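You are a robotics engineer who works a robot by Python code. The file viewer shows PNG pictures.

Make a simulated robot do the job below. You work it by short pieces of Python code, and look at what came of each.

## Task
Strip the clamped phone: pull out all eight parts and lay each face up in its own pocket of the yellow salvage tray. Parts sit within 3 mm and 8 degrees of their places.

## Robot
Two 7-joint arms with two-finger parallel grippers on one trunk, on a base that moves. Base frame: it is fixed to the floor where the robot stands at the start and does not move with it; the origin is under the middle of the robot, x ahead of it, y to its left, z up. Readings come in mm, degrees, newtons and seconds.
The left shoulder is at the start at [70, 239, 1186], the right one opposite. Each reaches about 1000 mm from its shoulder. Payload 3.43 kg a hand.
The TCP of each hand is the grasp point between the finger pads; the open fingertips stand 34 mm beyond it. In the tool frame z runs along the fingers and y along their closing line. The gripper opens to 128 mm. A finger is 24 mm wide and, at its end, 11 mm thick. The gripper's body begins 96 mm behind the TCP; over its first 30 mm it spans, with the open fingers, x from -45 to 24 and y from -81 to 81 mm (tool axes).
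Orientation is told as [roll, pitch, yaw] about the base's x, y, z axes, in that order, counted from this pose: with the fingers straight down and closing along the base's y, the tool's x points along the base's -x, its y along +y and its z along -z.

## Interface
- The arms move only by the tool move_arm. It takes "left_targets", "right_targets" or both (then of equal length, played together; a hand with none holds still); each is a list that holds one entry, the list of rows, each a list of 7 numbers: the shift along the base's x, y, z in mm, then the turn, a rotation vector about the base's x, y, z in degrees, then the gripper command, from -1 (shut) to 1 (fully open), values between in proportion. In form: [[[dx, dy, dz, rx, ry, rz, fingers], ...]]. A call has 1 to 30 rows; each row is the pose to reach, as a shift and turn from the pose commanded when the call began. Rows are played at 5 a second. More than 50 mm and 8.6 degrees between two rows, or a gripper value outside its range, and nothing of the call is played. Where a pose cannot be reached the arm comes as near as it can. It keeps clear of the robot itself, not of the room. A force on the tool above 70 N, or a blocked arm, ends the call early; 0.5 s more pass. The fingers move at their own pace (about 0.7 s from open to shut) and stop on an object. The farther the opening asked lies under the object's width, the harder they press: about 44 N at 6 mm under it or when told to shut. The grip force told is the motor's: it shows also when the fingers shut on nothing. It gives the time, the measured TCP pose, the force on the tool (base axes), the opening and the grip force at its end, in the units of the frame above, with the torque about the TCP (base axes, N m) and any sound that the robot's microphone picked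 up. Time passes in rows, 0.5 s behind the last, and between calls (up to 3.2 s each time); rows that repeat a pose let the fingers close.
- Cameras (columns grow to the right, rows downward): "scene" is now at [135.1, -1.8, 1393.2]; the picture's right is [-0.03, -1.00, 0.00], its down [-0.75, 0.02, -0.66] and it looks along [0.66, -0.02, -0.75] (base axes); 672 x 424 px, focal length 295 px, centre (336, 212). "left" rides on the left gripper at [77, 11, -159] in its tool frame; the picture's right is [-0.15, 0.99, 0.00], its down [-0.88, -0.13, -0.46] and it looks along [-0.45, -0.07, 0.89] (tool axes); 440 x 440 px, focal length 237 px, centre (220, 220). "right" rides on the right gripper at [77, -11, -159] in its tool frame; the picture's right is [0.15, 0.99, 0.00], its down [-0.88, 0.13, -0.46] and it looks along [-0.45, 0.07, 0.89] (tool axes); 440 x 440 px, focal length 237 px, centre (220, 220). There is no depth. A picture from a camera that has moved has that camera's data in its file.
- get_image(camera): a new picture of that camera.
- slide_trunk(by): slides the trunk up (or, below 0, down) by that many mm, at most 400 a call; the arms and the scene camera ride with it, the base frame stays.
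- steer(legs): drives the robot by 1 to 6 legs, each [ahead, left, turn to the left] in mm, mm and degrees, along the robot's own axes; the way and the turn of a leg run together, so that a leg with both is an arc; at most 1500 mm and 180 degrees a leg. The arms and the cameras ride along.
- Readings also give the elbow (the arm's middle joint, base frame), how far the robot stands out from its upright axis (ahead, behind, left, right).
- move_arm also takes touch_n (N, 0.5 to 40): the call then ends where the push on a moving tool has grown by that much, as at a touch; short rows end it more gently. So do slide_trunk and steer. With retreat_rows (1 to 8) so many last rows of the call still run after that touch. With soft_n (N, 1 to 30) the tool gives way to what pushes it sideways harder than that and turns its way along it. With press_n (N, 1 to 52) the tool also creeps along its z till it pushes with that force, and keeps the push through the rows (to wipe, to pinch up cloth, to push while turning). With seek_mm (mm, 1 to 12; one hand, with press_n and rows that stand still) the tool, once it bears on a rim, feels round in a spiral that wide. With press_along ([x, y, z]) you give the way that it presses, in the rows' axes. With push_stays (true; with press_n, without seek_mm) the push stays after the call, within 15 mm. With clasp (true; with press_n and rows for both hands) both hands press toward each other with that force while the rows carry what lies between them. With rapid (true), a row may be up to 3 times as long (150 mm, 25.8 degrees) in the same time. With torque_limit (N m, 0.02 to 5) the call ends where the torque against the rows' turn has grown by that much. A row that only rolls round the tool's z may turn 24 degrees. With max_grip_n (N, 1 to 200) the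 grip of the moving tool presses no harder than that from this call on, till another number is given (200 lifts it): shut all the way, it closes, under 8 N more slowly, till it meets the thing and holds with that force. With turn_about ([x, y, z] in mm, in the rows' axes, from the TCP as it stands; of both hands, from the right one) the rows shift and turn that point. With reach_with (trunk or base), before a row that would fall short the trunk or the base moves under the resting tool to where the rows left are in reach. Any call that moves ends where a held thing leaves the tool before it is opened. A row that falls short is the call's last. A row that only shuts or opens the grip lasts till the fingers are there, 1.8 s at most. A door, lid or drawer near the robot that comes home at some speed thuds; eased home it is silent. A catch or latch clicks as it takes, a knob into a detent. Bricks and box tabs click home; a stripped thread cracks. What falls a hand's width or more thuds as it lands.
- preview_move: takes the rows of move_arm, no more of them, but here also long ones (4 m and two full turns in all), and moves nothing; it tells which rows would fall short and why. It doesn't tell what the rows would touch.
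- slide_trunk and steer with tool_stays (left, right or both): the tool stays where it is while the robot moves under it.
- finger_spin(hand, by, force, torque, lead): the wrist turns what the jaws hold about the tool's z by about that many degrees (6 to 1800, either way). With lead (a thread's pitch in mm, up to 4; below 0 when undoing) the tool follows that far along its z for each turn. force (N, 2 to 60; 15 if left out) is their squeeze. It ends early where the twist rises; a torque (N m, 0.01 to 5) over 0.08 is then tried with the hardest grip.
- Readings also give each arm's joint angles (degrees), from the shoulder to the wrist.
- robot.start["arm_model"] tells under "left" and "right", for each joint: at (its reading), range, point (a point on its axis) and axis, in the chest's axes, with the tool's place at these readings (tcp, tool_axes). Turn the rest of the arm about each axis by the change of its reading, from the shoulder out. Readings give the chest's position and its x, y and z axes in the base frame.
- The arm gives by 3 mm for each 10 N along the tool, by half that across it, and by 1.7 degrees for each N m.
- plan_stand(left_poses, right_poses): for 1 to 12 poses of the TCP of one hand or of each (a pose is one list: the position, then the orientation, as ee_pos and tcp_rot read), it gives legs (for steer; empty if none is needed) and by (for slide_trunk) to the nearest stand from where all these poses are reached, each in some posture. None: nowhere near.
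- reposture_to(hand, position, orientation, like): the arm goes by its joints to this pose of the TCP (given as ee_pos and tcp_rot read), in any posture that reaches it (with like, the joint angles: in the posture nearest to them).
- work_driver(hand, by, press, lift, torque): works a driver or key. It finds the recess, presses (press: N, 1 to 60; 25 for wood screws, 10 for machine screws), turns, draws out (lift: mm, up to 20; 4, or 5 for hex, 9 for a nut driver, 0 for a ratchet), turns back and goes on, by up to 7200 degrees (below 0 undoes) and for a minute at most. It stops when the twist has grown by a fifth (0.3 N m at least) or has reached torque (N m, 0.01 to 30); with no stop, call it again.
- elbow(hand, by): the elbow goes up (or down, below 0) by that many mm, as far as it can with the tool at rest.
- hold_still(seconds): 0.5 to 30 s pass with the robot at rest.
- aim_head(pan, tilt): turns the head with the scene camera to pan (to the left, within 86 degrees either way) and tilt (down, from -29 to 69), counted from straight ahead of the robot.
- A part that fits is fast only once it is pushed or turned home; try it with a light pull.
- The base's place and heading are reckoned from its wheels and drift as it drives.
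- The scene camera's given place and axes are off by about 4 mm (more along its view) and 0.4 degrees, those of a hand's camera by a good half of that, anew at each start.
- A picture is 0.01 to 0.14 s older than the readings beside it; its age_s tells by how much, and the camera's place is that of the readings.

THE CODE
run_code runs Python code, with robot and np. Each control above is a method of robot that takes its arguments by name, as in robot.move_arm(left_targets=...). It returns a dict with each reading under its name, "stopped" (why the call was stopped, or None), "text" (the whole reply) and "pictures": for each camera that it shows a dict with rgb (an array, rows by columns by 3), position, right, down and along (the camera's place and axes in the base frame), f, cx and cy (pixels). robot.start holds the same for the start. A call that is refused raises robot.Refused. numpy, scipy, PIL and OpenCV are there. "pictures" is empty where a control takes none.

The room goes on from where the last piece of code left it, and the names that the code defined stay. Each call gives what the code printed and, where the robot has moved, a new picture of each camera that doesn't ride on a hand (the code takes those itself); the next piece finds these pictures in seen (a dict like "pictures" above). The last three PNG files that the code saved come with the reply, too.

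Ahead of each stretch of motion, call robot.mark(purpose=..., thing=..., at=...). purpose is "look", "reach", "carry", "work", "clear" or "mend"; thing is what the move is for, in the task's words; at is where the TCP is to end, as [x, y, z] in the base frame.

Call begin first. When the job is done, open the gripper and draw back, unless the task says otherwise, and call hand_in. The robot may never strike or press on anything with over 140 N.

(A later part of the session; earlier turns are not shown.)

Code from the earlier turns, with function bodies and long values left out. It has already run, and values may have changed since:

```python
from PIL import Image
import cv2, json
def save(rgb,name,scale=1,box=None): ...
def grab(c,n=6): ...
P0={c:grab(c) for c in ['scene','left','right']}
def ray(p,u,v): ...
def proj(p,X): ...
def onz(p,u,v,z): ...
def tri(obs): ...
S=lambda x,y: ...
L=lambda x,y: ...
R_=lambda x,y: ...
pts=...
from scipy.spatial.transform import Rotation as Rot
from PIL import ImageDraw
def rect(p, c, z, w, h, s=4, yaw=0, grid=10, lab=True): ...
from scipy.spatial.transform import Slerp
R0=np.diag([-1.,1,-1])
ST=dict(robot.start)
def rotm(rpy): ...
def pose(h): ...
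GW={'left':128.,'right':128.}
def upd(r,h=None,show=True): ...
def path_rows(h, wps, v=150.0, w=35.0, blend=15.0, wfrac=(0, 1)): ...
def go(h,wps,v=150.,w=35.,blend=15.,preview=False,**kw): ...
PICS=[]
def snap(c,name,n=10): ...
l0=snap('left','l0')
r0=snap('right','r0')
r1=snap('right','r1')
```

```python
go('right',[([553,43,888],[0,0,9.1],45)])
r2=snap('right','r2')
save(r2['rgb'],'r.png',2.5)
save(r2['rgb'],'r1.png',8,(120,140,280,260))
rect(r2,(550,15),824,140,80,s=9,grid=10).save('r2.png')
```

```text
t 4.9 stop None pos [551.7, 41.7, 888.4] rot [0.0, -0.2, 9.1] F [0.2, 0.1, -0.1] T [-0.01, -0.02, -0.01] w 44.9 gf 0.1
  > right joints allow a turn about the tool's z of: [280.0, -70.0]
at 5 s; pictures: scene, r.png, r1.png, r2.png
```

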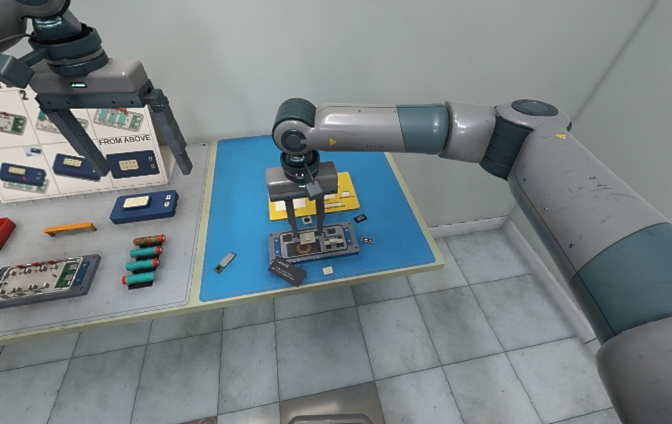

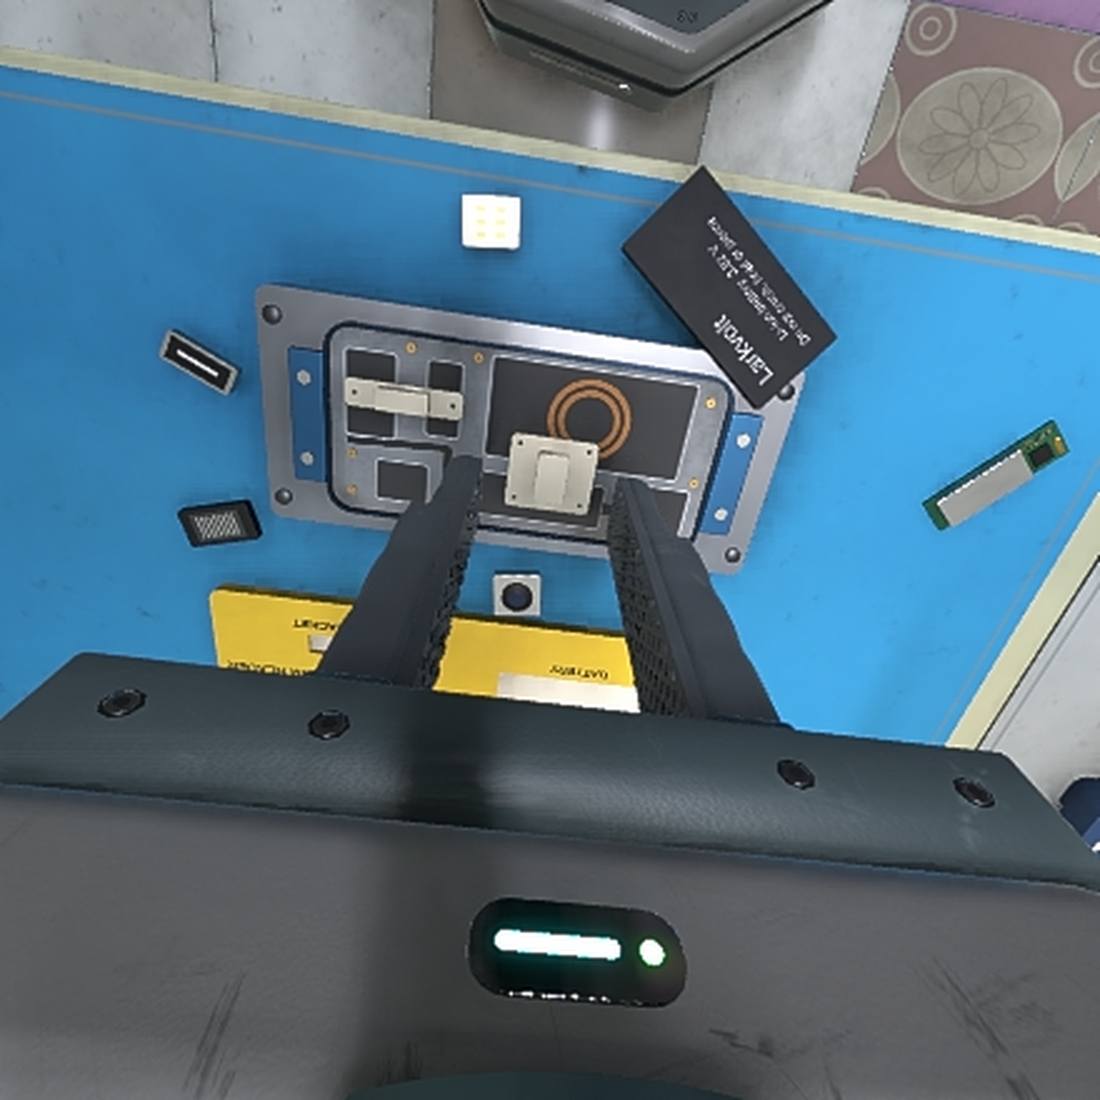

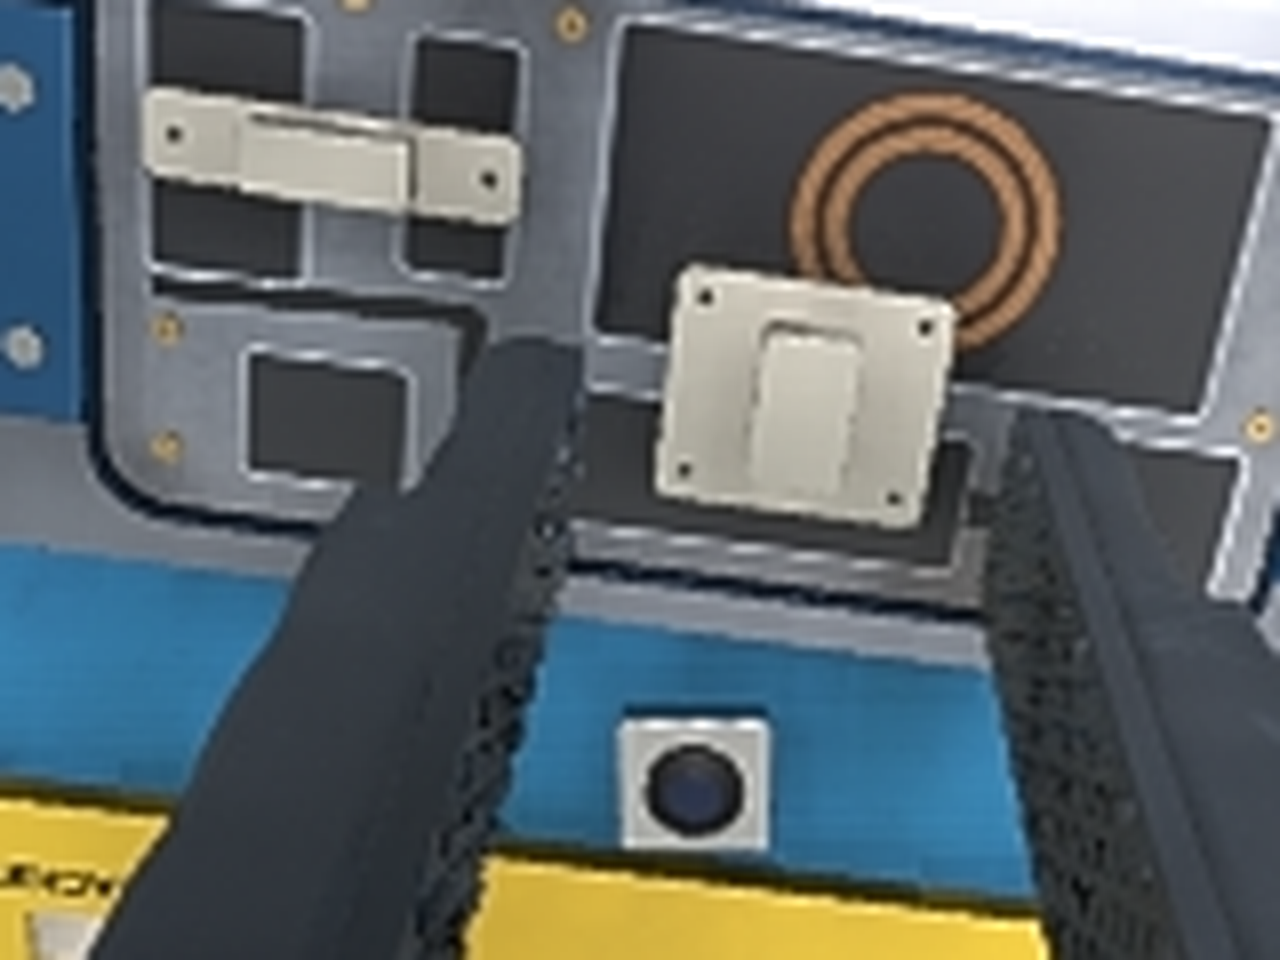

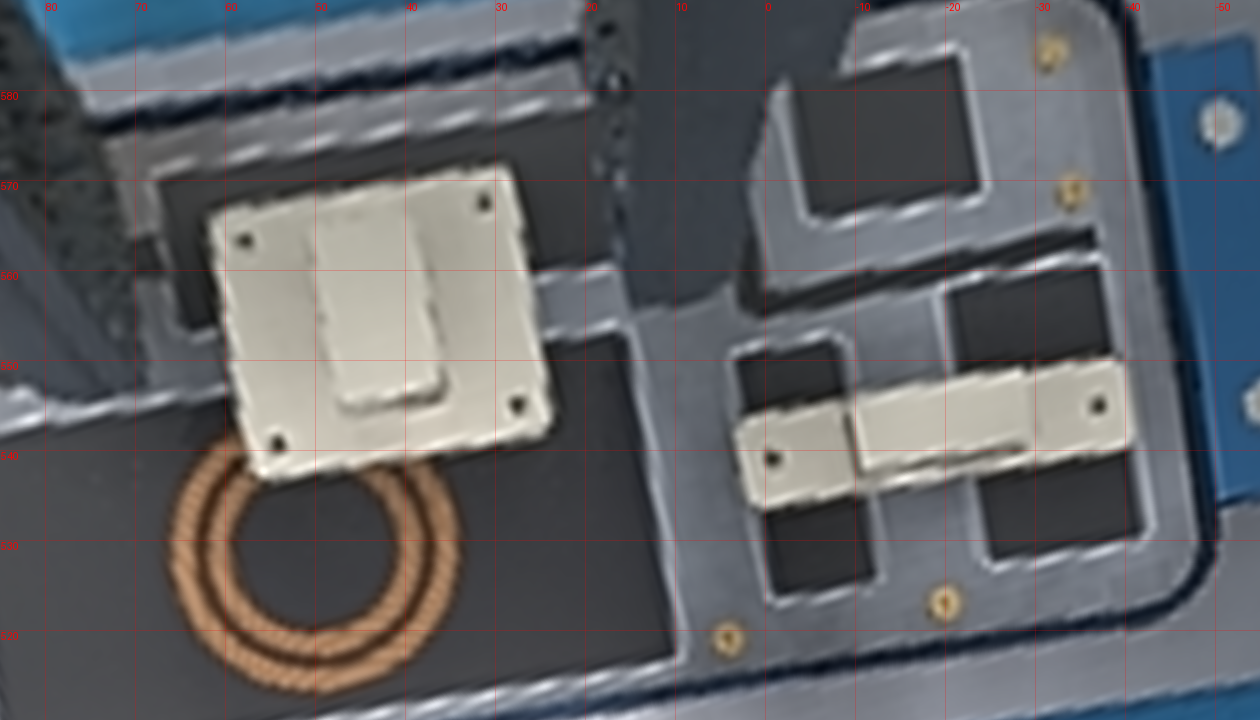

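```python
from scipy.optimize import least_squares
from scipy import ndimage as ndi
# landmarks from r2 (picture scale 2.5): name:(u,v,z,type)
lm0={'g1':(411,348,818,'g'),'g2':(478,358,818,'g'),'g3':(711,403,818,'g'),'g4':(694,483,818,'g'),'g5':(352,453,818,'g'),'g6':(352,490,818,'g'),
'b1':(304,377,820,'b'),'b2':(307,458,820,'b'),'b3':(743,440,820,'b'),'b4':(721,513,820,'b'),
'coil':(589,419,817,'c'),
'w1':(520.6,442.8,824,'h'),'w2':(589,452.4,824,'h'),'w3':(513.7,496.8,824,'h'),'w4':(579.4,505.6,824,'h'),'n1':(354.4,391.8,823,'h'),'n2':(452.8,406,823,'h'),
'sim':(491,222,805,'s')}
LM={k:onz(r2,v[0]/2.5,v[1]/2.5,v[2]) for k,v in lm0.items()}
LT={k:v[3] for k,v in lm0.items()}
def feat(rgb,t):
    r,g,b=rgb[...,0],rgb[...,1],rgb[...,2]
    return {'g':r-b,'c':r-b,'b':r,'h':-(r+g+b)/3,'s':r}[t]
RAD={'g':3.8,'c':19.5,'b':4.5,'h':2.3,'s':16}
def find(p,k,X=None,pp=None):
    X=LM[k] if X is None else X;t=LT[k]
    u,v=proj(pp or p,X); sc=p['f']/((X-p['position'])@p['along']); rad=max(RAD[t]*sc,1.8)
    F=feat(p['rgb'],t);H,W=F.shape
    if not(rad+3<u<W-rad-3 and rad+3<v<H-rad-3): return None
    vv,uu=np.mgrid[0:H,0:W]+.5
    for it in range(8):
        m=(uu-u)**2+(vv-v)**2<rad**2
        f=F[m];lo,hi=np.percentile(f,30 if t!='h' else 50),f.max()
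        if t in 'sc': w=np.clip((f-lo)/(hi-lo)*2.5-.6,0,1)
        else: w=np.clip((f-lo)/(hi-lo+1e-6)-.2,0,1)
        if w.sum()==0: return None
        u,v=(uu[m]*w).sum()/w.sum(),(vv[m]*w).sum()/w.sum()
    return np.array([u,v])
def sheet(views,keys,name):
    im=Image.new('RGB',(len(keys)*80,len(views)*80));d=ImageDraw.Draw(im);out={}
    for i,p in enumerate(views):
        for j,k in enumerate(keys):
            uv=find(p,k,pp=p.get('cal'))
            if uv is None: continue
            out[(p['name'],k)]=uv
            M=np.array([[.2,0,uv[0]-.5-7.9],[0,.2,uv[1]-.5-7.9]])
            c=cv2.warpAffine(p['rgb'].astype(np.float32),M,(80,80),flags=cv2.INTER_CUBIC|cv2.WARP_INVERSE_MAP)
            im.paste(Image.fromarray(np.clip(c,0,255).astype(np.uint8)),(j*80,i*80))
            d.ellipse([j*80+38.5,i*80+38.5,j*80+40.5,i*80+40.5],fill='red');d.text((j*80,i*80),p['name']+k,fill='red')
    im.save(name);return out
OB=sheet([r0,r1,r2,l0],list(LM),'a.png')
save(r2['rgb'],'r1.png',10,(160,170,280,250))
save(r0['rgb'],'r2.png',6,(110,160,330,240))
```

```text
at 5 s; pictures: a.png, r1.png, r2.png
```

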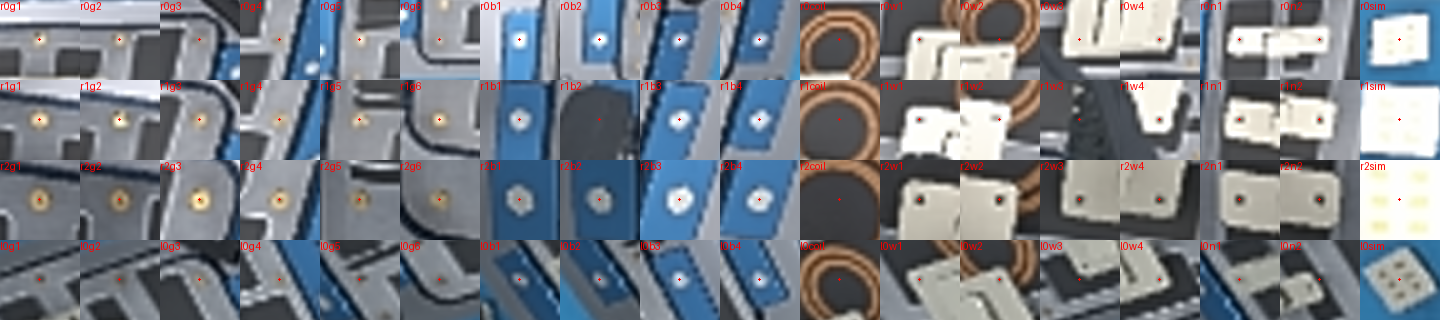

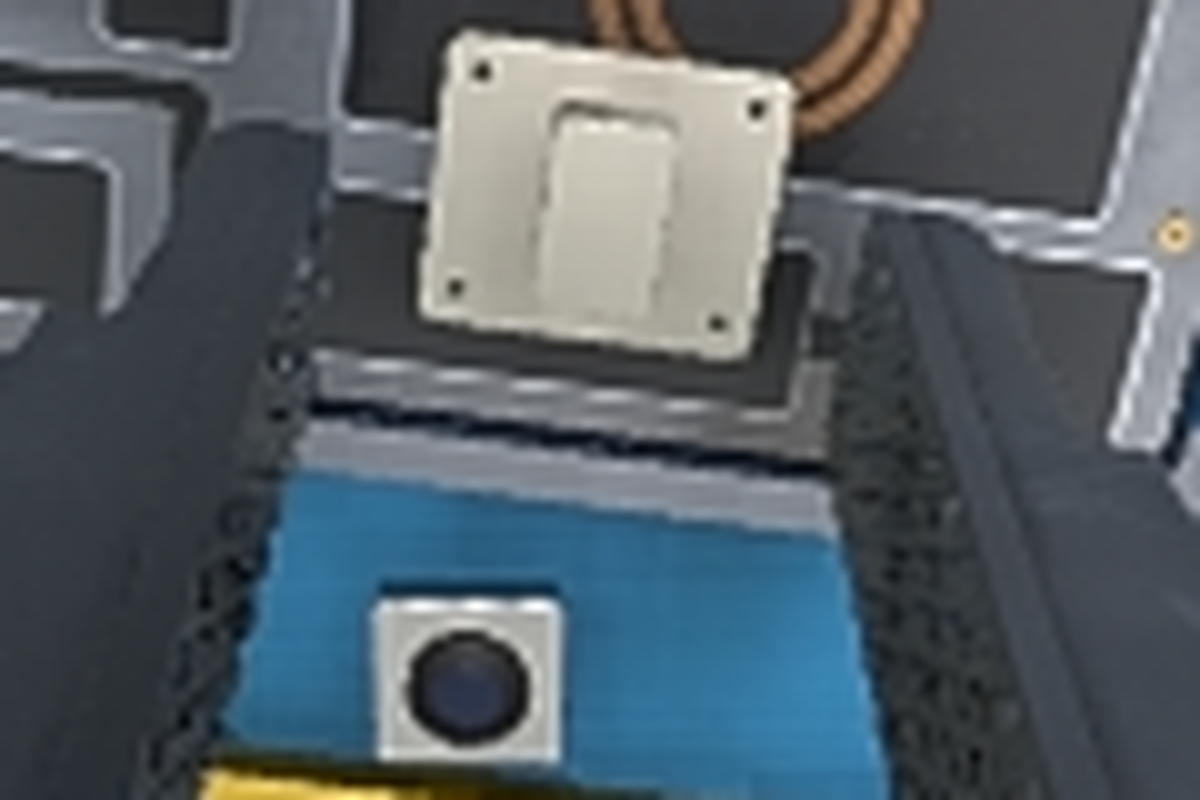

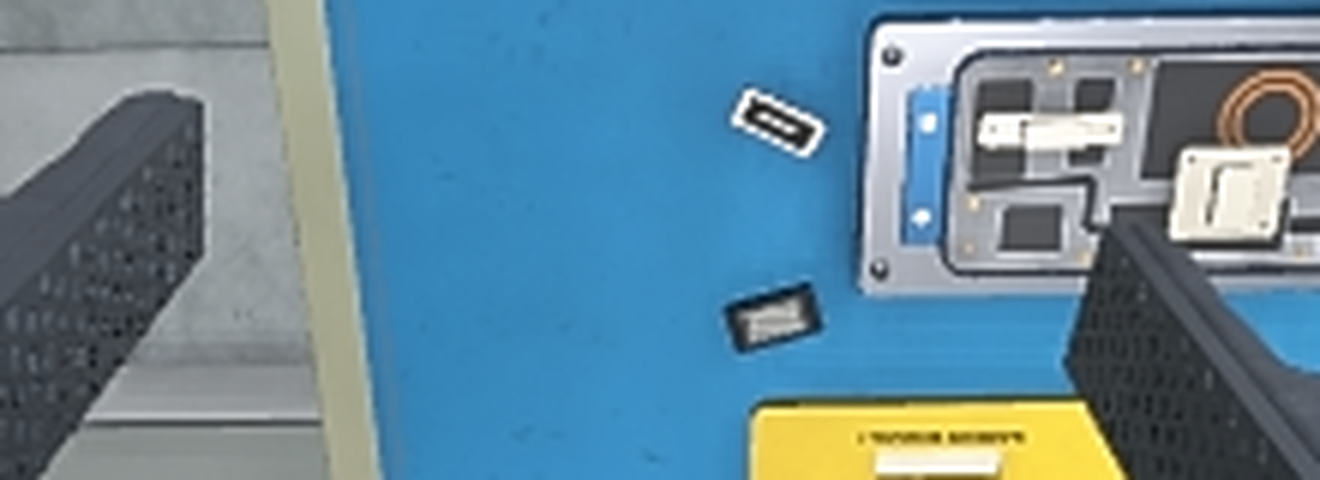

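```python
for k in [('r1','b2'),('r1','w3'),('r0','w3')]+[(n,'coil') for n in ['r0','r1','r2','l0']]: OB.pop(k,None)
LM.pop('coil',None)
CAL={'left':np.zeros(6),'right':np.zeros(6),'scene':np.zeros(6)}
def cal(p,c=None):
    c=CAL[p['cam']] if c is None else c
    A=np.stack([p['right'],p['down'],p['along']],1)
    U,_,Vt=np.linalg.svd(A);A=U@Vt
    B=A@Rot.from_rotvec(c[3:6],degrees=True).as_matrix()
    q=dict(p);q.pop('cal',None);q['position']=p['position']+A@c[:3];q['right'],q['down'],q['along']=B.T
    return q
def tool2base(p,x): return p['tcp']+(rotm(p['rpy']).as_matrix()@R0@np.asarray(x,float).T).T
def base2tool(p,X): return ((rotm(p['rpy']).as_matrix()@R0).T@(np.asarray(X,float)-p['tcp']).T).T
FT=[('r0',1,-1,144.0,176.8),('r0',-1,-1,144.3,202.3),('r0',1,1,294.7,196.7),('r0',-1,1,287.2,220.3),('r2',1,-1,193,183),('r2',1,1,247,191)]
PN=lambda:{p['name']:p for p in PICS}
for n,sx,sy,u,v in FT:
    p=PN()[n];print(n,proj(p,tool2base(p,[12*sx,sy*p['w']/2,34]))-[u,v], base2tool(p,onz(p,u,v,p['tcp'][2]-34)))
for p in [r0,r1,r2,l0]: print(base2tool(p,p['position']))
def BA(usef=True,verbose=True):
    keys=[k for k in LM if sum(1 for o in OB if o[1]==k)>=2];pn=PN()
    names=sorted({o[0] for o in OB})
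    def res(x,det=False):
        C={'left':x[:6],'right':x[6:12]};fw,fy,fz=x[12:15]
        X=dict(zip(keys,x[15:15+3*len(keys)].reshape(-1,3)));E=dict(zip(names,x[15+3*len(keys):].reshape(-1,6)))
        Q={n:cal(pn[n],C[pn[n]['cam']]+E[n]) for n in names}
        r=[];D={}
        for (n,k),uv in OB.items():
            if k in X: e=proj(Q[n],X[k])-uv;r+=list(e/.15);D[(n,k)]=e
        if usef:
            for n,sx,sy,u,v in FT:
                p=pn[n];e=proj(cal(p,C[p['cam']]),tool2base(p,[fw*sx,sy*(p['w']/2+fy),fz]))-[u,v];r+=list(e/.4);D[(n,'f%d%d'%(sx,sy))]=e
        for c in C.values(): r+=list(c[:3]/1.8)+list(c[3:]/.2)
        for e in E.values(): r+=list(e[:3]/.15)+list(e[3:]/.03)
        r+=[(fw-12)/1,fy/.7,(fz-34)/.5]
        return D if det else np.array(r)
    x0=np.r_[CAL['left'],CAL['right'],12,0,34,np.concatenate([LM[k] for k in keys]),np.zeros(6*len(names))]
    s=least_squares(res,x0,loss='soft_l1',f_scale=2);x=s.x
    sd=np.sqrt(np.diag(np.linalg.inv(s.jac.T@s.jac)))
    CAL['left'],CAL['right']=x[:6],x[6:12]
    for i,k in enumerate(keys): LM[k]=x[15+3*i:18+3*i]
    E=dict(zip(names,x[15+3*len(keys):].reshape(-1,6)))
    for p in PICS: p['cal']=cal(p,CAL[p['cam']]+E.get(p['name'],0))
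    D=res(x,True)
    print('L',x[:6],sd[:6]);print('R',x[6:12],sd[6:12]);print('finger',x[12:15])
    for n in names: print(n,'rms',np.sqrt(np.mean([e**2 for o,e in D.items() if o[0]==n])).round(2),E[n],[(o[1],e) for o,e in D.items() if o[0]==n and np.abs(e).max()>.5])
    if verbose:
        for i,k in enumerate(keys): print(k,LM[k],sd[15+3*i:18+3*i])
BA(False);BA(True)
```

```text
r0 [ 3.7  -0.46] [ 11.13 -67.01  34.02]
r0 [3.16 0.27] [-12.15 -66.7   33.98]
r0 [1.07 0.47] [12.26 62.9  34.02]
r0 [0.98 1.02] [-11.12  62.76  33.98]
r2 [ 3.03 -0.1 ] [ 11.53 -24.99  33.96]
r2 [ 1.02 -0.73] [11.22 21.7  33.96]
[  78.28  -12.9  -159.26]
[  79.41  -11.96 -158.38]
[  78.09  -11.71 -159.37]
[  76.48   11.43 -160.7 ]
L [-0.72  0.19  1.03 -0.02  0.03 -0.45] [1.54 1.45 1.5  0.16 0.16 0.16]
R [-1.25  1.14 -0.37 -0.04 -0.    0.  ] [1.51 1.46 1.48 0.13 0.09 0.14]
finger [12. -0. 34.]
l0 rms 0.53 [-0.    0.    0.01 -0.    0.   -0.01] [('w3', array([ 0.02, -2.73])), ('n2', array([-0.27,  1.32]))]
r0 rms 0.56 [-0.06 -0.12  0.03  0.04 -0.03 -0.02] [('w2', array([1.14, 2.8 ])), ('n2', array([-0.8 , -0.23]))]
r1 rms 0.19 [ 0.2   0.37 -0.12 -0.09  0.06  0.04] [('w2', array([-0.58, -0.54]))]
r2 rms 0.16 [-0.13 -0.12  0.08  0.02 -0.02 -0.01] [('n2', array([0.88, 0.04]))]
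g1 [525.65 -22.31 818.09] [1.58 1.58 1.68]
g2 [521.49   2.4  818.06] [1.56 1.56 1.7 ]
g3 [510.66  91.97 818.69] [1.5  1.48 1.79]
g4 [543.14  99.42 818.5 ] [1.52 1.48 1.81]
g5 [572.74 -36.93 818.15] [1.63 1.61 1.69]
g6 [588.33 -34.33 818.71] [1.64 1.62 1.7 ]
b1 [547.67 -58.11 820.93] [1.63 1.61 1.67]
b2 [579.23 -53.01 820.98] [1.65 1.63 1.69]
b3 [520.08 109.78 820.78] [1.49 1.46 1.81]
b4 [551.8  115.06 820.65] [1.52 1.47 1.82]
w1 [546.58  26.28 823.64] [1.56 1.55 1.71]
w2 [542.08  53.17 823.89] [1.54 1.52 1.75]
w3 [568.27  29.96 826.36] [1.58 1.56 1.75]
w4 [564.93  56.86 823.38] [1.56 1.53 1.76]
n1 [546.4  -38.43 823.91] [1.61 1.6  1.67]
n2 [541.54  -1.62 819.61] [1.58 1.58 1.75]
sim [477.09  -5.81 806.28] [1.55 1.56 1.72]
L [ 0.1  -0.63  1.16  0.08  0.12 -0.28] [1.37 1.21 1.4  0.15 0.14 0.13]
R [1.68 0.66 0.35 0.13 0.01 0.17] [0.34 0.52 1.05 0.12 0.08 0.11]
finger [11.59  0.81 33.9 ]
l0 rms 0.53 [ 0.   -0.    0.01  0.    0.   -0.01] [('w3', array([ 0.02, -2.74])), ('n2', array([-0.27,  1.32]))]
r0 rms 0.52 [-0.07 -0.17  0.04  0.06 -0.04 -0.03] [('w2', array([1.15, 2.79])), ('n2', array([-0.8 , -0.24])), ('f11', array([-0.07,  0.58]))]
r1 rms 0.18 [ 0.21  0.42 -0.1  -0.11  0.07  0.04] [('w2', array([-0.57, -0.55]))]
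r2 rms 0.18 [-0.14 -0.09  0.06  0.01 -0.02 -0.01] [('n2', array([0.86, 0.04]))]
g1 [523.79 -19.45 817.49] [0.52 0.3  1.22]
g2 [519.69   5.23 817.56] [0.51 0.31 1.24]
g3 [509.07  94.59 818.47] [0.5  0.4  1.29]
g4 [541.48 101.94 818.2 ] [0.54 0.41 1.3 ]
g5 [570.77 -34.17 817.38] [0.57 0.32 1.23]
g6 [586.33 -31.61 817.92] [0.59 0.32 1.23]
b1 [545.72 -55.27 820.15] [0.55 0.32 1.21]
b2 [577.22 -50.24 820.16] [0.59 0.34 1.23]
b3 [518.51 112.32 820.57] [0.52 0.43 1.3 ]
b4 [550.16 117.5  820.35] [0.56 0.44 1.31]
w1 [544.78  28.98 823.15] [0.52 0.31 1.24]
w2 [540.33  55.82 823.51] [0.53 0.34 1.27]
w3 [566.41  32.6  825.85] [0.58 0.33 1.27]
w4 [563.15  59.43 822.93] [0.55 0.34 1.26]
n1 [544.48 -35.61 823.2 ] [0.54 0.3  1.21]
n2 [539.7    1.16 819.05] [0.54 0.34 1.3 ]
sim [475.32  -2.84 805.84] [0.49 0.34 1.26]
at 5 s; pictures: none, as the robot has not moved
```

```python
for p in [r0,r1,r2,l0]:
    A=np.stack([p['right'],p['down'],p['along']],1);T=rotm(p['rpy']).as_matrix()@R0
    print(p['name'],(T.T@A).T.round(4).tolist(), A.T@(p['tcp']-p['position']))
r=robot.get_image(camera='right');print(r['text']);print({k:v for k,v in r['pictures']['right'].items() if k!='rgb'})
print(ST['text'])
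```

```text
r0 [[0.1462, 0.9892, -0.0012], [-0.8802, 0.1296, -0.4564], [-0.4515, 0.0678, 0.8897]] [  1.12  -2.12 177.91]
r1 [[0.1479, 0.9889, 0.0009], [-0.8801, 0.132, -0.456], [-0.4512, 0.0667, 0.89]] [  0.23  -0.75 177.59]
r2 [[0.1469, 0.9892, 0.0001], [-0.8802, 0.1307, -0.4561], [-0.4513, 0.0669, 0.8899]] [  0.13  -2.43 177.85]
l0 [[-0.1483, 0.9889, 0.0023], [-0.8808, -0.131, -0.4551], [-0.4498, -0.0695, 0.8905]] [  0.41  -4.27 178.3 ]
taken
{'position': array([ 475.9,   17.7, 1047.5]), 'right': array([-0.3 ,  0.95, -0.  ]), 'down': array([0.85, 0.27, 0.46]), 'along': array([ 0.44,  0.14, -0.89]), 'f': 237.4, 'cx': 220.0, 'cy': 220.0, 'age_s': 0.043}
t: 4.9
left_ee_pos: [536.9, 304.4, 1082.4]
left_tcp_rot: [-0.1, 0.0, 0.1]
left_ft_force: [-0.1, 0.1, -0.8]
left_wrist_torque: [-0.03, -0.02, -0.01]
left_gripper_width: 128.0
left_gripper_force: 0.0
left_joint angles: [88.1, 52.3, -64.8, 112.5, -81.7, 112.2, -118.4]
left_elbow: [356.2, 560.3, 1190.2]
right_ee_pos: [551.7, 41.7, 888.4]
right_tcp_rot: [0.0, -0.2, 9.1]
right_ft_force: [0.2, 0.1, -0.1]
right_wrist_torque: [-0.01, -0.02, -0.01]
right_gripper_width: 44.9
right_gripper_force: 0.1
right_joint angles: [83.0, 11.7, -90.0, 98.2, -97.5, 89.4, -102.7]
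right_elbow: [494.5, -294.1, 1135.1]
right joints allow a turn about the tool's z of: [280.0, -70.0]
trunk travel left (down, up): [-666.0, 274.0]
robot x, y, heading: [1.3, -0.7, 0.1]
stands out: [598.0, 299.0, 644.0, 349.0]
chest position: [5.1, 1.1, 1185.5]
chest axes: [[1.0, 0.0, -0.0043], [0.0, 1.0, -0.0013], [0.0043, 0.0013, 1.0]]
head pan, tilt: [-1.9, 48.2]
at 5 s; pictures: none, as the robot has not moved
```

```python
q=robot.get_image(camera='left')['pictures']['left'];print(q['position'],l0['position'],(q['along']-l0['along'])*57.3,(q['right']-l0['right'])*57.3)
for k in [('l0','w3'),('l0','n2'),('r0','w2'),('r0','n2'),('r1','w2')]: OB.pop(k,None)
def ortho(A):
    U,_,Vt=np.linalg.svd(A);return U@Vt
MNT={'right':(np.array([77.,-11,-159]),ortho(np.array([[0.147,0.9891,0],[-0.8802,0.1308,-0.4562],[-0.4513,0.0671,0.8899]]).T)),
     'left':(np.array([77.,11,-159]),ortho(np.array([[-0.147,0.9891,0],[-0.8802,-0.1308,-0.4562],[-0.4513,-0.0671,0.8899]]).T))}
def fromtcp(p):
    if 'given' not in p: p['given']={k:p[k] for k in ['position','right','down','along']}
    t,A=MNT[p['cam']];T=rotm(p['rpy']).as_matrix()@R0
    p['position']=p['tcp']+T@t;p['right'],p['down'],p['along']=(T@A).T
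print('given');BA(True,False)
for p in PICS:
    if p['cam']!='scene': fromtcp(p)
print('tcp');BA(True,True)
```

```text
[ 460.6  315.9 1243.2] [ 460.3  315.6 1243.3] [-0.06 -0.05 -0.02] [-0.01  0.   -0.06]
given
L [ 0.38 -0.53  0.72  0.06  0.15 -0.25] [1.38 1.2  1.37 0.15 0.14 0.13]
R [1.71 0.62 0.49 0.12 0.01 0.16] [0.34 0.52 1.05 0.12 0.08 0.11]
finger [11.58  0.79 33.92]
l0 rms 0.07 [ 0. -0.  0.  0.  0. -0.] []
r0 rms 0.18 [-0.07 -0.18  0.05  0.06 -0.04 -0.03] [('f11', array([-0.06,  0.59]))]
r1 rms 0.11 [ 0.22  0.46 -0.14 -0.11  0.07  0.05] []
r2 rms 0.1 [-0.15 -0.09  0.08  0.01 -0.02 -0.01] []
tcp
L [-0.17  0.35  0.21  0.03 -0.   -0.16] [1.35 1.18 1.35 0.15 0.14 0.12]
R [ 0.91  0.    0.29  0.27 -0.1   0.24] [0.34 0.5  1.08 0.11 0.08 0.11]
finger [11.58  0.61 33.99]
l0 rms 0.07 [-0.  0.  0.  0. -0. -0.] []
r0 rms 0.17 [-0.07 -0.05  0.04  0.01 -0.03 -0.01] []
r1 rms 0.08 [ 0.24 -0.02 -0.1   0.01  0.07  0.02] []
r2 rms 0.15 [-0.13  0.08  0.06 -0.02 -0.02 -0.01] [('f1-1', array([0.64, 0.27]))]
g1 [524.05 -19.84 817.1 ] [0.54 0.3  1.25]
g2 [520.     4.83 817.16] [0.52 0.3  1.26]
g3 [509.56  94.14 818.  ] [0.51 0.39 1.32]
g4 [541.95 101.39 817.7 ] [0.54 0.4  1.33]
g5 [570.96 -34.65 817.01] [0.59 0.31 1.25]
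g6 [586.51 -32.12 817.54] [0.61 0.32 1.26]
b1 [545.9  -55.68 819.78] [0.57 0.31 1.24]
b2 [577.35 -50.69 819.83] [0.61 0.34 1.25]
b3 [519.03 111.82 820.07] [0.52 0.42 1.34]
b4 [550.65 116.91 819.81] [0.56 0.44 1.34]
w1 [545.11  28.51 822.76] [0.54 0.31 1.26]
w2 [540.69  55.26 823.11] [0.54 0.33 1.3 ]
w4 [563.51  58.88 822.5 ] [0.56 0.34 1.29]
n1 [544.71 -36.02 822.85] [0.56 0.3  1.23]
n2 [539.08   0.24 822.61] [0.61 0.3  1.63]
sim [475.62  -3.15 805.36] [0.51 0.32 1.29]
at 5 s; pictures: none, as the robot has not moved
```

```python
def rows_abs(h,pts):
    p0,r0_=pose(h);rows=[]
    for p,rp,wd in pts:
        R=rp if isinstance(rp,Rot) else rotm(rp)
        rows.append([float(a) for a in [*(np.array(p)-p0),*(R*r0_.inv()).as_rotvec(degrees=True),wd/64-1]])
    return rows
def mv(h,pts,**kw):
    r=robot.move_arm(**{h+'_targets':[rows_abs(h,pts)]},**kw);GW[h]=pts[-1][2];return upd(r,h)
robot.mark(purpose='reach',thing='wide bracket',at=[554.3,43.7,857.3])
go('right',[([554.3,43.7,866],[0,0,9.2],21)],v=50)
r3=snap('right','r3');fromtcp(r3);r3['cal']=cal(r3)
save(r3['rgb'],'r1.png',10,(160,160,280,250))
rect(r3['cal'],(554.3,43.7),822.8,70,60,s=14,grid=5,yaw=9.2).save('r2.png')
```

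```text
t 6.6 stop None pos [554.8, 44.9, 867.2] rot [-0.2, 0.0, 9.1] F [-0.4, 0.2, -0.2] T [0.0, -0.04, 0.02] w 19.9 gf 0.1
  > right joints allow a turn about the tool's z of: [280.0, -60.0]
at 7 s; pictures: scene, r1.png, r2.png
```

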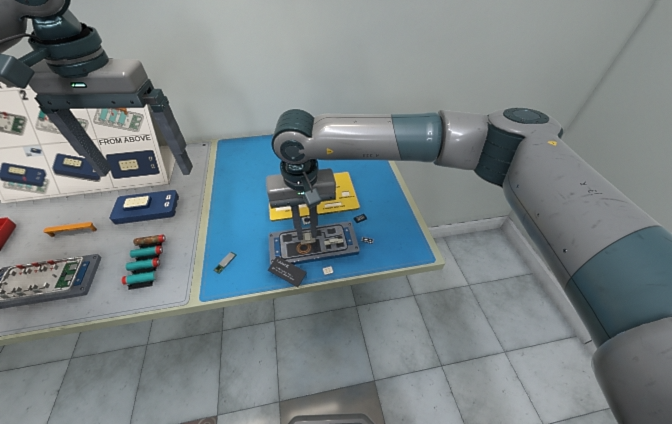

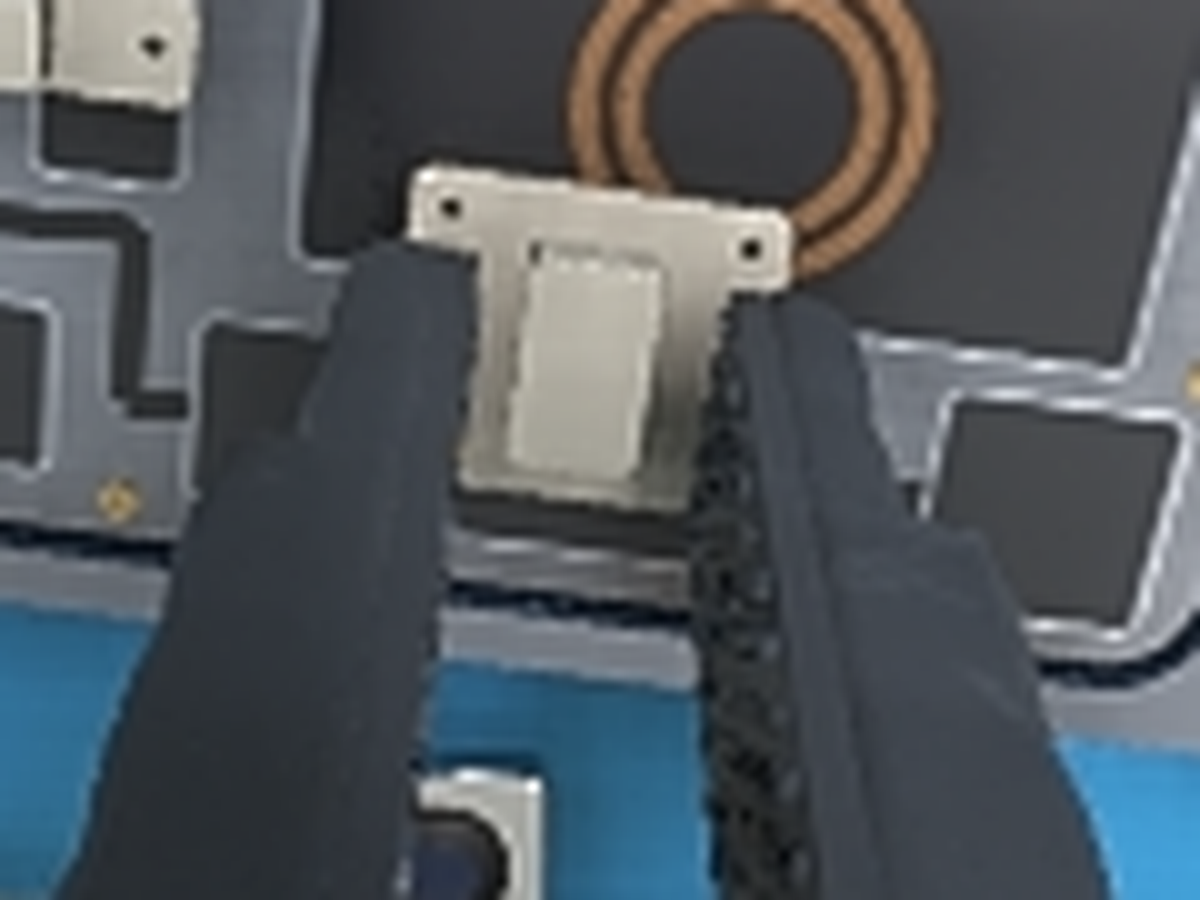

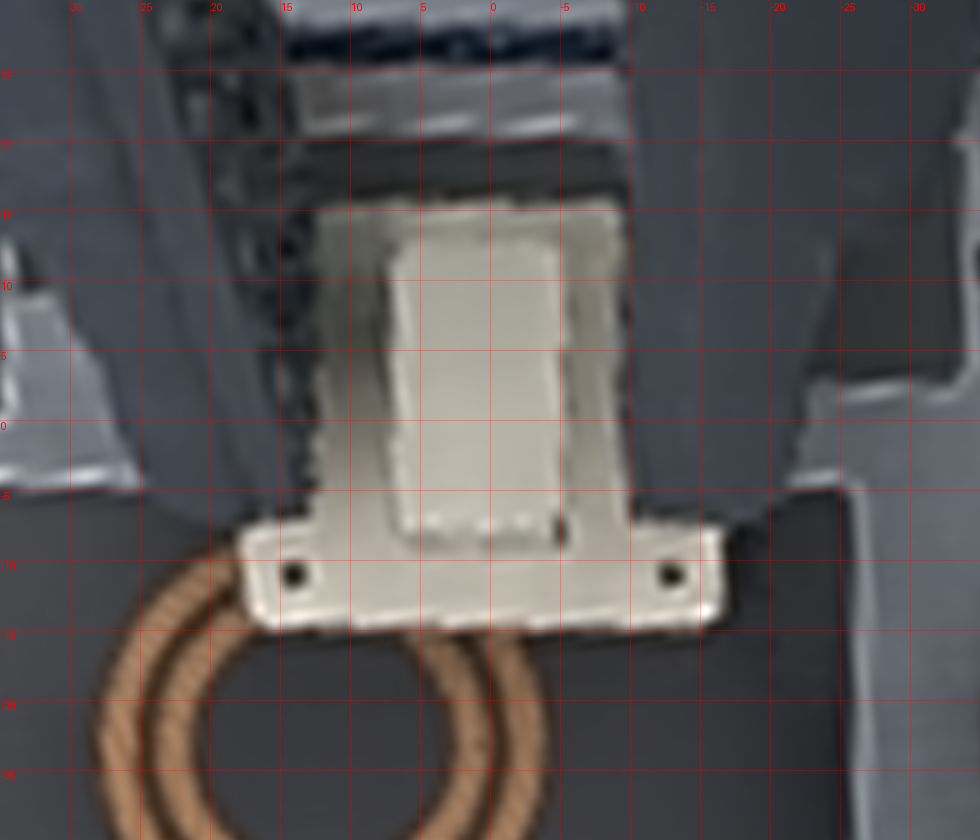

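```python
def rel(h,rows,**kw):
    # rows: (dx,dy,dz,width) or (dx,dy,dz,rx,ry,rz,width)
    R=[[float(a) for a in ([*r[:3],0,0,0] if len(r)==4 else r[:6])]+[float(r[-1]/64-1)] for r in rows]
    r=robot.move_arm(**{h+'_targets':[R]},**kw);GW[h]=rows[-1][-1];return upd(r,h)
zs=[-2,-4,-6,-7,-8,-8.8,-9.6,-10.4,-11.2,-12,-12.8,-13.6]
r=rel('right',[(-.2,-.4,z,21) for z in zs],touch_n=1.5)
r4=snap('right','r4');fromtcp(r4);r4['cal']=cal(r4)
save(r4['rgb'],'r1.png',10,(160,160,280,250))
```

```text
t 8.9 stop stopped in row 9 (right hand): the force on the tool changed by as much as was asked; the commanded pose now lies on the row's line, as far along as the tool got pos [553.6, 43.0, 857.7] rot [-0.2, 0.0, 9.1] F [-0.2, 0.3, -0.4] T [0.02, 0.02, -0.03] w 19.9 gf 0.4
  > right joints allow a turn about the tool's z of: [280.0, -60.0]
  > stopped in row 9 (right hand): the force on the tool changed by as much as was asked; the commanded pose now lies on the row's line, as far along as the tool got
at 9 s; pictures: scene, r1.png
```

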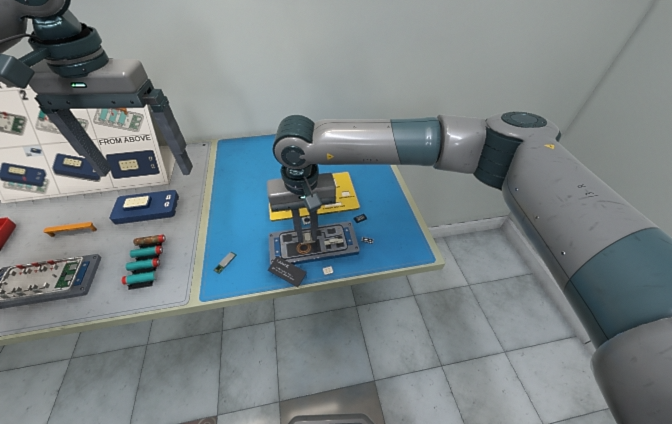

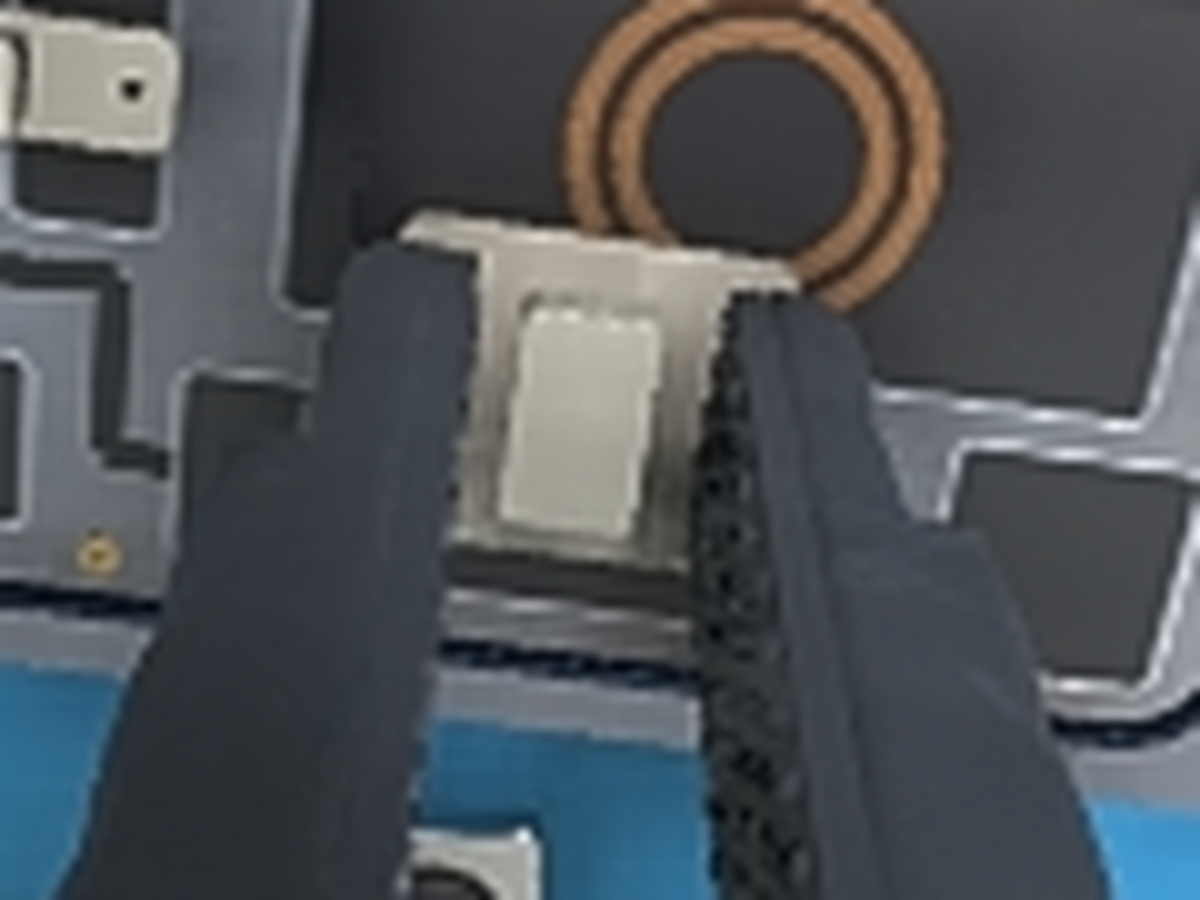

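```python
import inspect
def prior(p):
    # mean of the TCP reading and the camera's given pose
    fromtcp(p);g=p['given']
    p['position']=(p['position']+g['position'])/2
    A=ortho(np.stack([p[k]+g[k] for k in ['right','down','along']],1));p['right'],p['down'],p['along']=A.T
def tcp_of(p,e=np.zeros(6)):
    q=cal(p,e);t,A=MNT[p['cam']];T=np.stack([q['right'],q['down'],q['along']],1)@A.T
    return q['position']-T@t,Rot.from_matrix(T@R0).as_euler('xyz',degrees=True)
def toolcam(h,c=None):
    t,A=MNT[h];return cal(dict(cam=h,position=t,right=A[:,0],down=A[:,1],along=A[:,2],f=237.4,cx=220.,cy=220.),c)
def BA(verbose=False,last=3):
    keys=[k for k in LM if sum(1 for o in OB if o[1]==k)>=2];pn=PN()
    names=[p['name'] for p in PICS if any(o[0]==p['name'] for o in OB)]
    idx={n:[keys.index(k) for (m,k) in OB if m==n and k in keys] for n in names}
    UV={n:np.array([uv for (m,k),uv in OB.items() if m==n and k in keys]).reshape(-1,2) for n in names}
    def res(x,det=False):
        C={'left':x[:6],'right':x[6:12]};fw,fy,fz=x[12:15]
        X=x[15:15+3*len(keys)].reshape(-1,3);E=dict(zip(names,x[15+3*len(keys):].reshape(-1,6)))
        r=[];D={}
        for n in names:
            e=proj(cal(pn[n],C[pn[n]['cam']]+E[n]),X[idx[n]])-UV[n];r+=list(e.ravel()/.15)
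            if det:
                for i,ee in zip(idx[n],e): D[(n,keys[i])]=ee
        TC={h:toolcam(h,C[h]) for h in C}
        for n,sx,sy,u,v in FT:
            p=pn[n];e=proj(TC[p['cam']],[fw*sx,sy*(p['w']/2+fy),fz])-[u,v];r+=list(e/.4);D[(n,'f%d%d'%(sx,sy))]=e
        for c in C.values(): r+=list(c[:3]/1.8)+list(c[3:]/.2)
        for e in E.values(): r+=list(e[:3]/.5)+list(e[3:]/.08)
        for n,ks in TOUCH: r+=[(tcp_of(pn[n],E[n])[0][2]-34-np.mean([X[keys.index(k)][2] for k in ks]))/.3]
        r+=[(fw-12)/1,fy/.7,(fz-34)/.5]
        return D if det else np.array(r)
    x0=np.r_[CAL['left'],CAL['right'],12,0,34,np.concatenate([LM[k] for k in keys]),np.concatenate([pn[n].get('E',np.zeros(6)) for n in names])]
    s=least_squares(res,x0,loss='soft_l1',f_scale=2,max_nfev=15);x=s.x
    sd=np.sqrt(np.diag(np.linalg.inv(s.jac.T@s.jac)))
    CAL['left'],CAL['right']=x[:6],x[6:12]
    for i,k in enumerate(keys): LM[k]=x[15+3*i:18+3*i]
    E=dict(zip(names,x[15+3*len(keys):].reshape(-1,6)))
    for p in PICS:
        p['E']=E.get(p['name'],np.zeros(6));p['cal']=cal(p,CAL[p['cam']]+p['E'])
    D=res(x,True)
    if verbose: print('L',x[:6],sd[:6]);print('R',x[6:12],sd[6:12]);print('finger',x[12:15])
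    for n in (names if verbose else names[-last:]): print(n,len(idx[n]),'rms',np.sqrt(np.mean([e**2 for o,e in D.items() if o[0]==n])).round(2),'tcp',*tcp_of(pn[n],E[n]),'read',pn[n]['tcp'],[(o[1],e) for o,e in D.items() if o[0]==n and np.abs(e).max()>.6])
    if verbose:
        for i,k in enumerate(keys): print(k,LM[k],sd[15+3*i:18+3*i])
for p in PICS:
    if p['cam']!='scene': prior(p);p['cal']=cal(p)
o=sheet([r3,r4],list(LM),'a.png')
def hidden(p,X,m=3):
    # is X behind the fingers or the body in this hand picture?
    tc=toolcam(p['cam']);uv=proj(p['cal'],X);w=p['w']/2
    if uv[1]>260+(uv[0]-30)*.11-m: return True
    for sy in (-1,1):
        for pts in ([(sx*12,sy*(w+t),z) for sx in(-1,1) for t,z in[(0,34),(12,34),(0,0),(13,0)]],[(sx*13,sy*(w+t),z) for sx in(-1,1) for t,z in[(0,5),(18,5),(0,-96),(22,-96)]]):
            hull=cv2.convexHull(proj(tc,np.array(pts,float)).astype(np.float32))
            if cv2.pointPolygonTest(hull,(float(uv[0]),float(uv[1])),True)>-m: return True
    return False
GONE=set()
def observe(p,tol=2.):
    for k in LM:
        if k in GONE or hidden(p,LM[k],RAD[LT[k]]): continue
        uv=find(p,k,pp=p['cal'])
        if uv is not None and np.linalg.norm(uv-proj(p['cal'],LM[k]))<tol: OB[(p['name'],k)]=uv
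observe(r3);observe(r4);print([k for k in OB if k[0] in('r3','r4')])
BA(True)
```

```text
[('r3', 'g1'), ('r3', 'g2'), ('r3', 'g3'), ('r3', 'g4'), ('r3', 'g5'), ('r3', 'g6'), ('r3', 'b1'), ('r3', 'b2'), ('r3', 'b3'), ('r3', 'b4'), ('r3', 'w1'), ('r3', 'w2'), ('r3', 'n1'), ('r3', 'n2'), ('r3', 'sim'), ('r4', 'g1'), ('r4', 'g2'), ('r4', 'g3'), ('r4', 'g4'), ('r4', 'g5'), ('r4', 'g6'), ('r4', 'b1'), ('r4', 'b2'), ('r4', 'b3'), ('r4', 'b4'), ('r4', 'n1'), ('r4', 'n2'), ('r4', 'sim')]
Traceback (most recent call last):
  File "code13", line 66, in <module>
    BA(True)
    ~~^^^^^^
  File "code13", line 35, in BA
    s=least_squares(res,x0,loss='soft_l1',f_scale=2,max_nfev=15);x=s.x
  File "code13", line 31, in res
    for n,ks in TOUCH: r+=[(tcp_of(pn[n],E[n])[0][2]-34-np.mean([X[keys.index(k)][2] for k in ks]))/.3]
                ^^^^^
NameError: name 'TOUCH' is not defined
at 9 s; pictures: a.png
```

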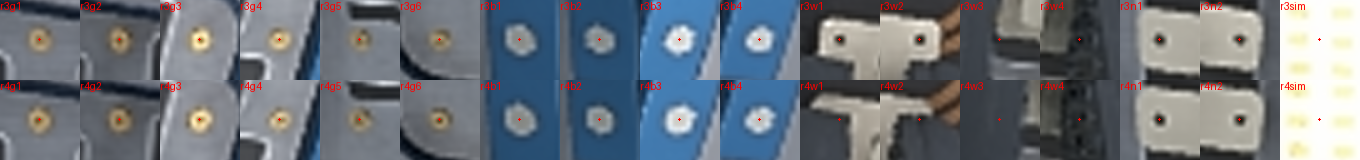

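```python
TOUCH=[('r4',['w1','w2','w4'])]
BA(True)
def look(h,name,last=1,fit=True):
    p=snap(h,name);prior(p);p['cal']=cal(p);p['E']=np.zeros(6)
    observe(p)
    if fit and any(o[0]==name for o in OB): BA(last=last)
    return p
robot.mark(purpose='work',thing='wide bracket',at=[554.3,43.7,880])
r=rel('right',[(0,0,0.3,0)],max_grip_n=35)
r=rel('right',[(0,0,z,0) for z in [1,2.5,4.5,7,11,16,22]])
r5=snap('right','r5');prior(r5);r5['cal']=cal(r5)
save(r5['rgb'],'r1.png',10,(160,160,280,250))
```

```text
L [-0.39  0.35  0.06  0.05 -0.01 -0.13] [1.32 1.23 1.35 0.15 0.14 0.13]
R [ 1.   -0.57 -1.05  0.07 -0.13  0.29] [0.49 0.55 0.57 0.14 0.12 0.11]
finger [11.66  0.9  33.87]
l0 15 rms 0.08 tcp [ 536.93  304.27 1083.4 ] [-0.07  0.05  0.08] read [ 536.8  304.3 1082.6] []
r0 14 rms 0.15 tcp [ 500.25 -149.41 1093.91] [-0.03  0.15 -0.01] read [ 501.3 -148.3 1094.2] []
r1 14 rms 0.08 tcp [533.23 -21.2  974.24] [0.14 0.08 9.1 ] read [534.3 -20.9 974.1] []
r2 16 rms 0.14 tcp [551.59  40.91 888.33] [-0.03 -0.21  9.12] read [551.7  41.7 888.4] []
r3 15 rms 0.04 tcp [554.25  43.74 867.25] [-0.23  0.05  9.09] read [554.8  44.9 867.2] []
r4 13 rms 0.05 tcp [552.93  43.57 857.77] [-0.18  0.05  9.1 ] read [553.6  43.  857.7] []
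g1 [523.38 -20.57 817.96] [0.45 0.37 0.62]
g2 [519.4    4.14 818.06] [0.44 0.36 0.61]
g3 [509.11  93.47 818.89] [0.45 0.43 0.6 ]
g4 [541.44 100.76 818.58] [0.46 0.43 0.61]
g5 [570.39 -35.44 817.92] [0.49 0.38 0.64]
g6 [585.99 -32.9  818.45] [0.5  0.39 0.65]
b1 [545.22 -56.5  820.68] [0.48 0.39 0.65]
b2 [576.77 -51.49 820.79] [0.51 0.4  0.67]
b3 [518.52 111.21 820.96] [0.46 0.45 0.61]
b4 [550.2  116.29 820.73] [0.47 0.46 0.62]
w1 [544.56  27.81 823.7 ] [0.43 0.36 0.53]
w2 [540.21  54.51 823.95] [0.44 0.38 0.53]
w4 [563.01  58.18 823.44] [0.45 0.39 0.53]
n1 [544.09 -36.83 823.82] [0.46 0.37 0.63]
n2 [538.46  -0.5  823.32] [0.51 0.36 1.04]
sim [474.98  -3.9  806.33] [0.46 0.39 0.65]
t 9.4 stop None pos [554.0, 43.4, 858.3] rot [-0.3, 0.1, 9.1] F [0.4, -1.9, 0.8] T [0.03, -0.07, 0.01] w 10.9 gf 28.2
  > right joints allow a turn about the tool's z of: [280.0, -60.0]
t 11.3 stop None pos [553.4, 44.6, 879.5] rot [-0.3, 0.3, 9.2] F [-0.7, 0.4, 0.1] T [0.02, -0.01, -0.03] w 10.9 gf 31.8
  > right joints allow a turn about the tool's z of: [280.0, -60.0]
  > heard: pop
at 11 s; pictures: scene, r1.png
```

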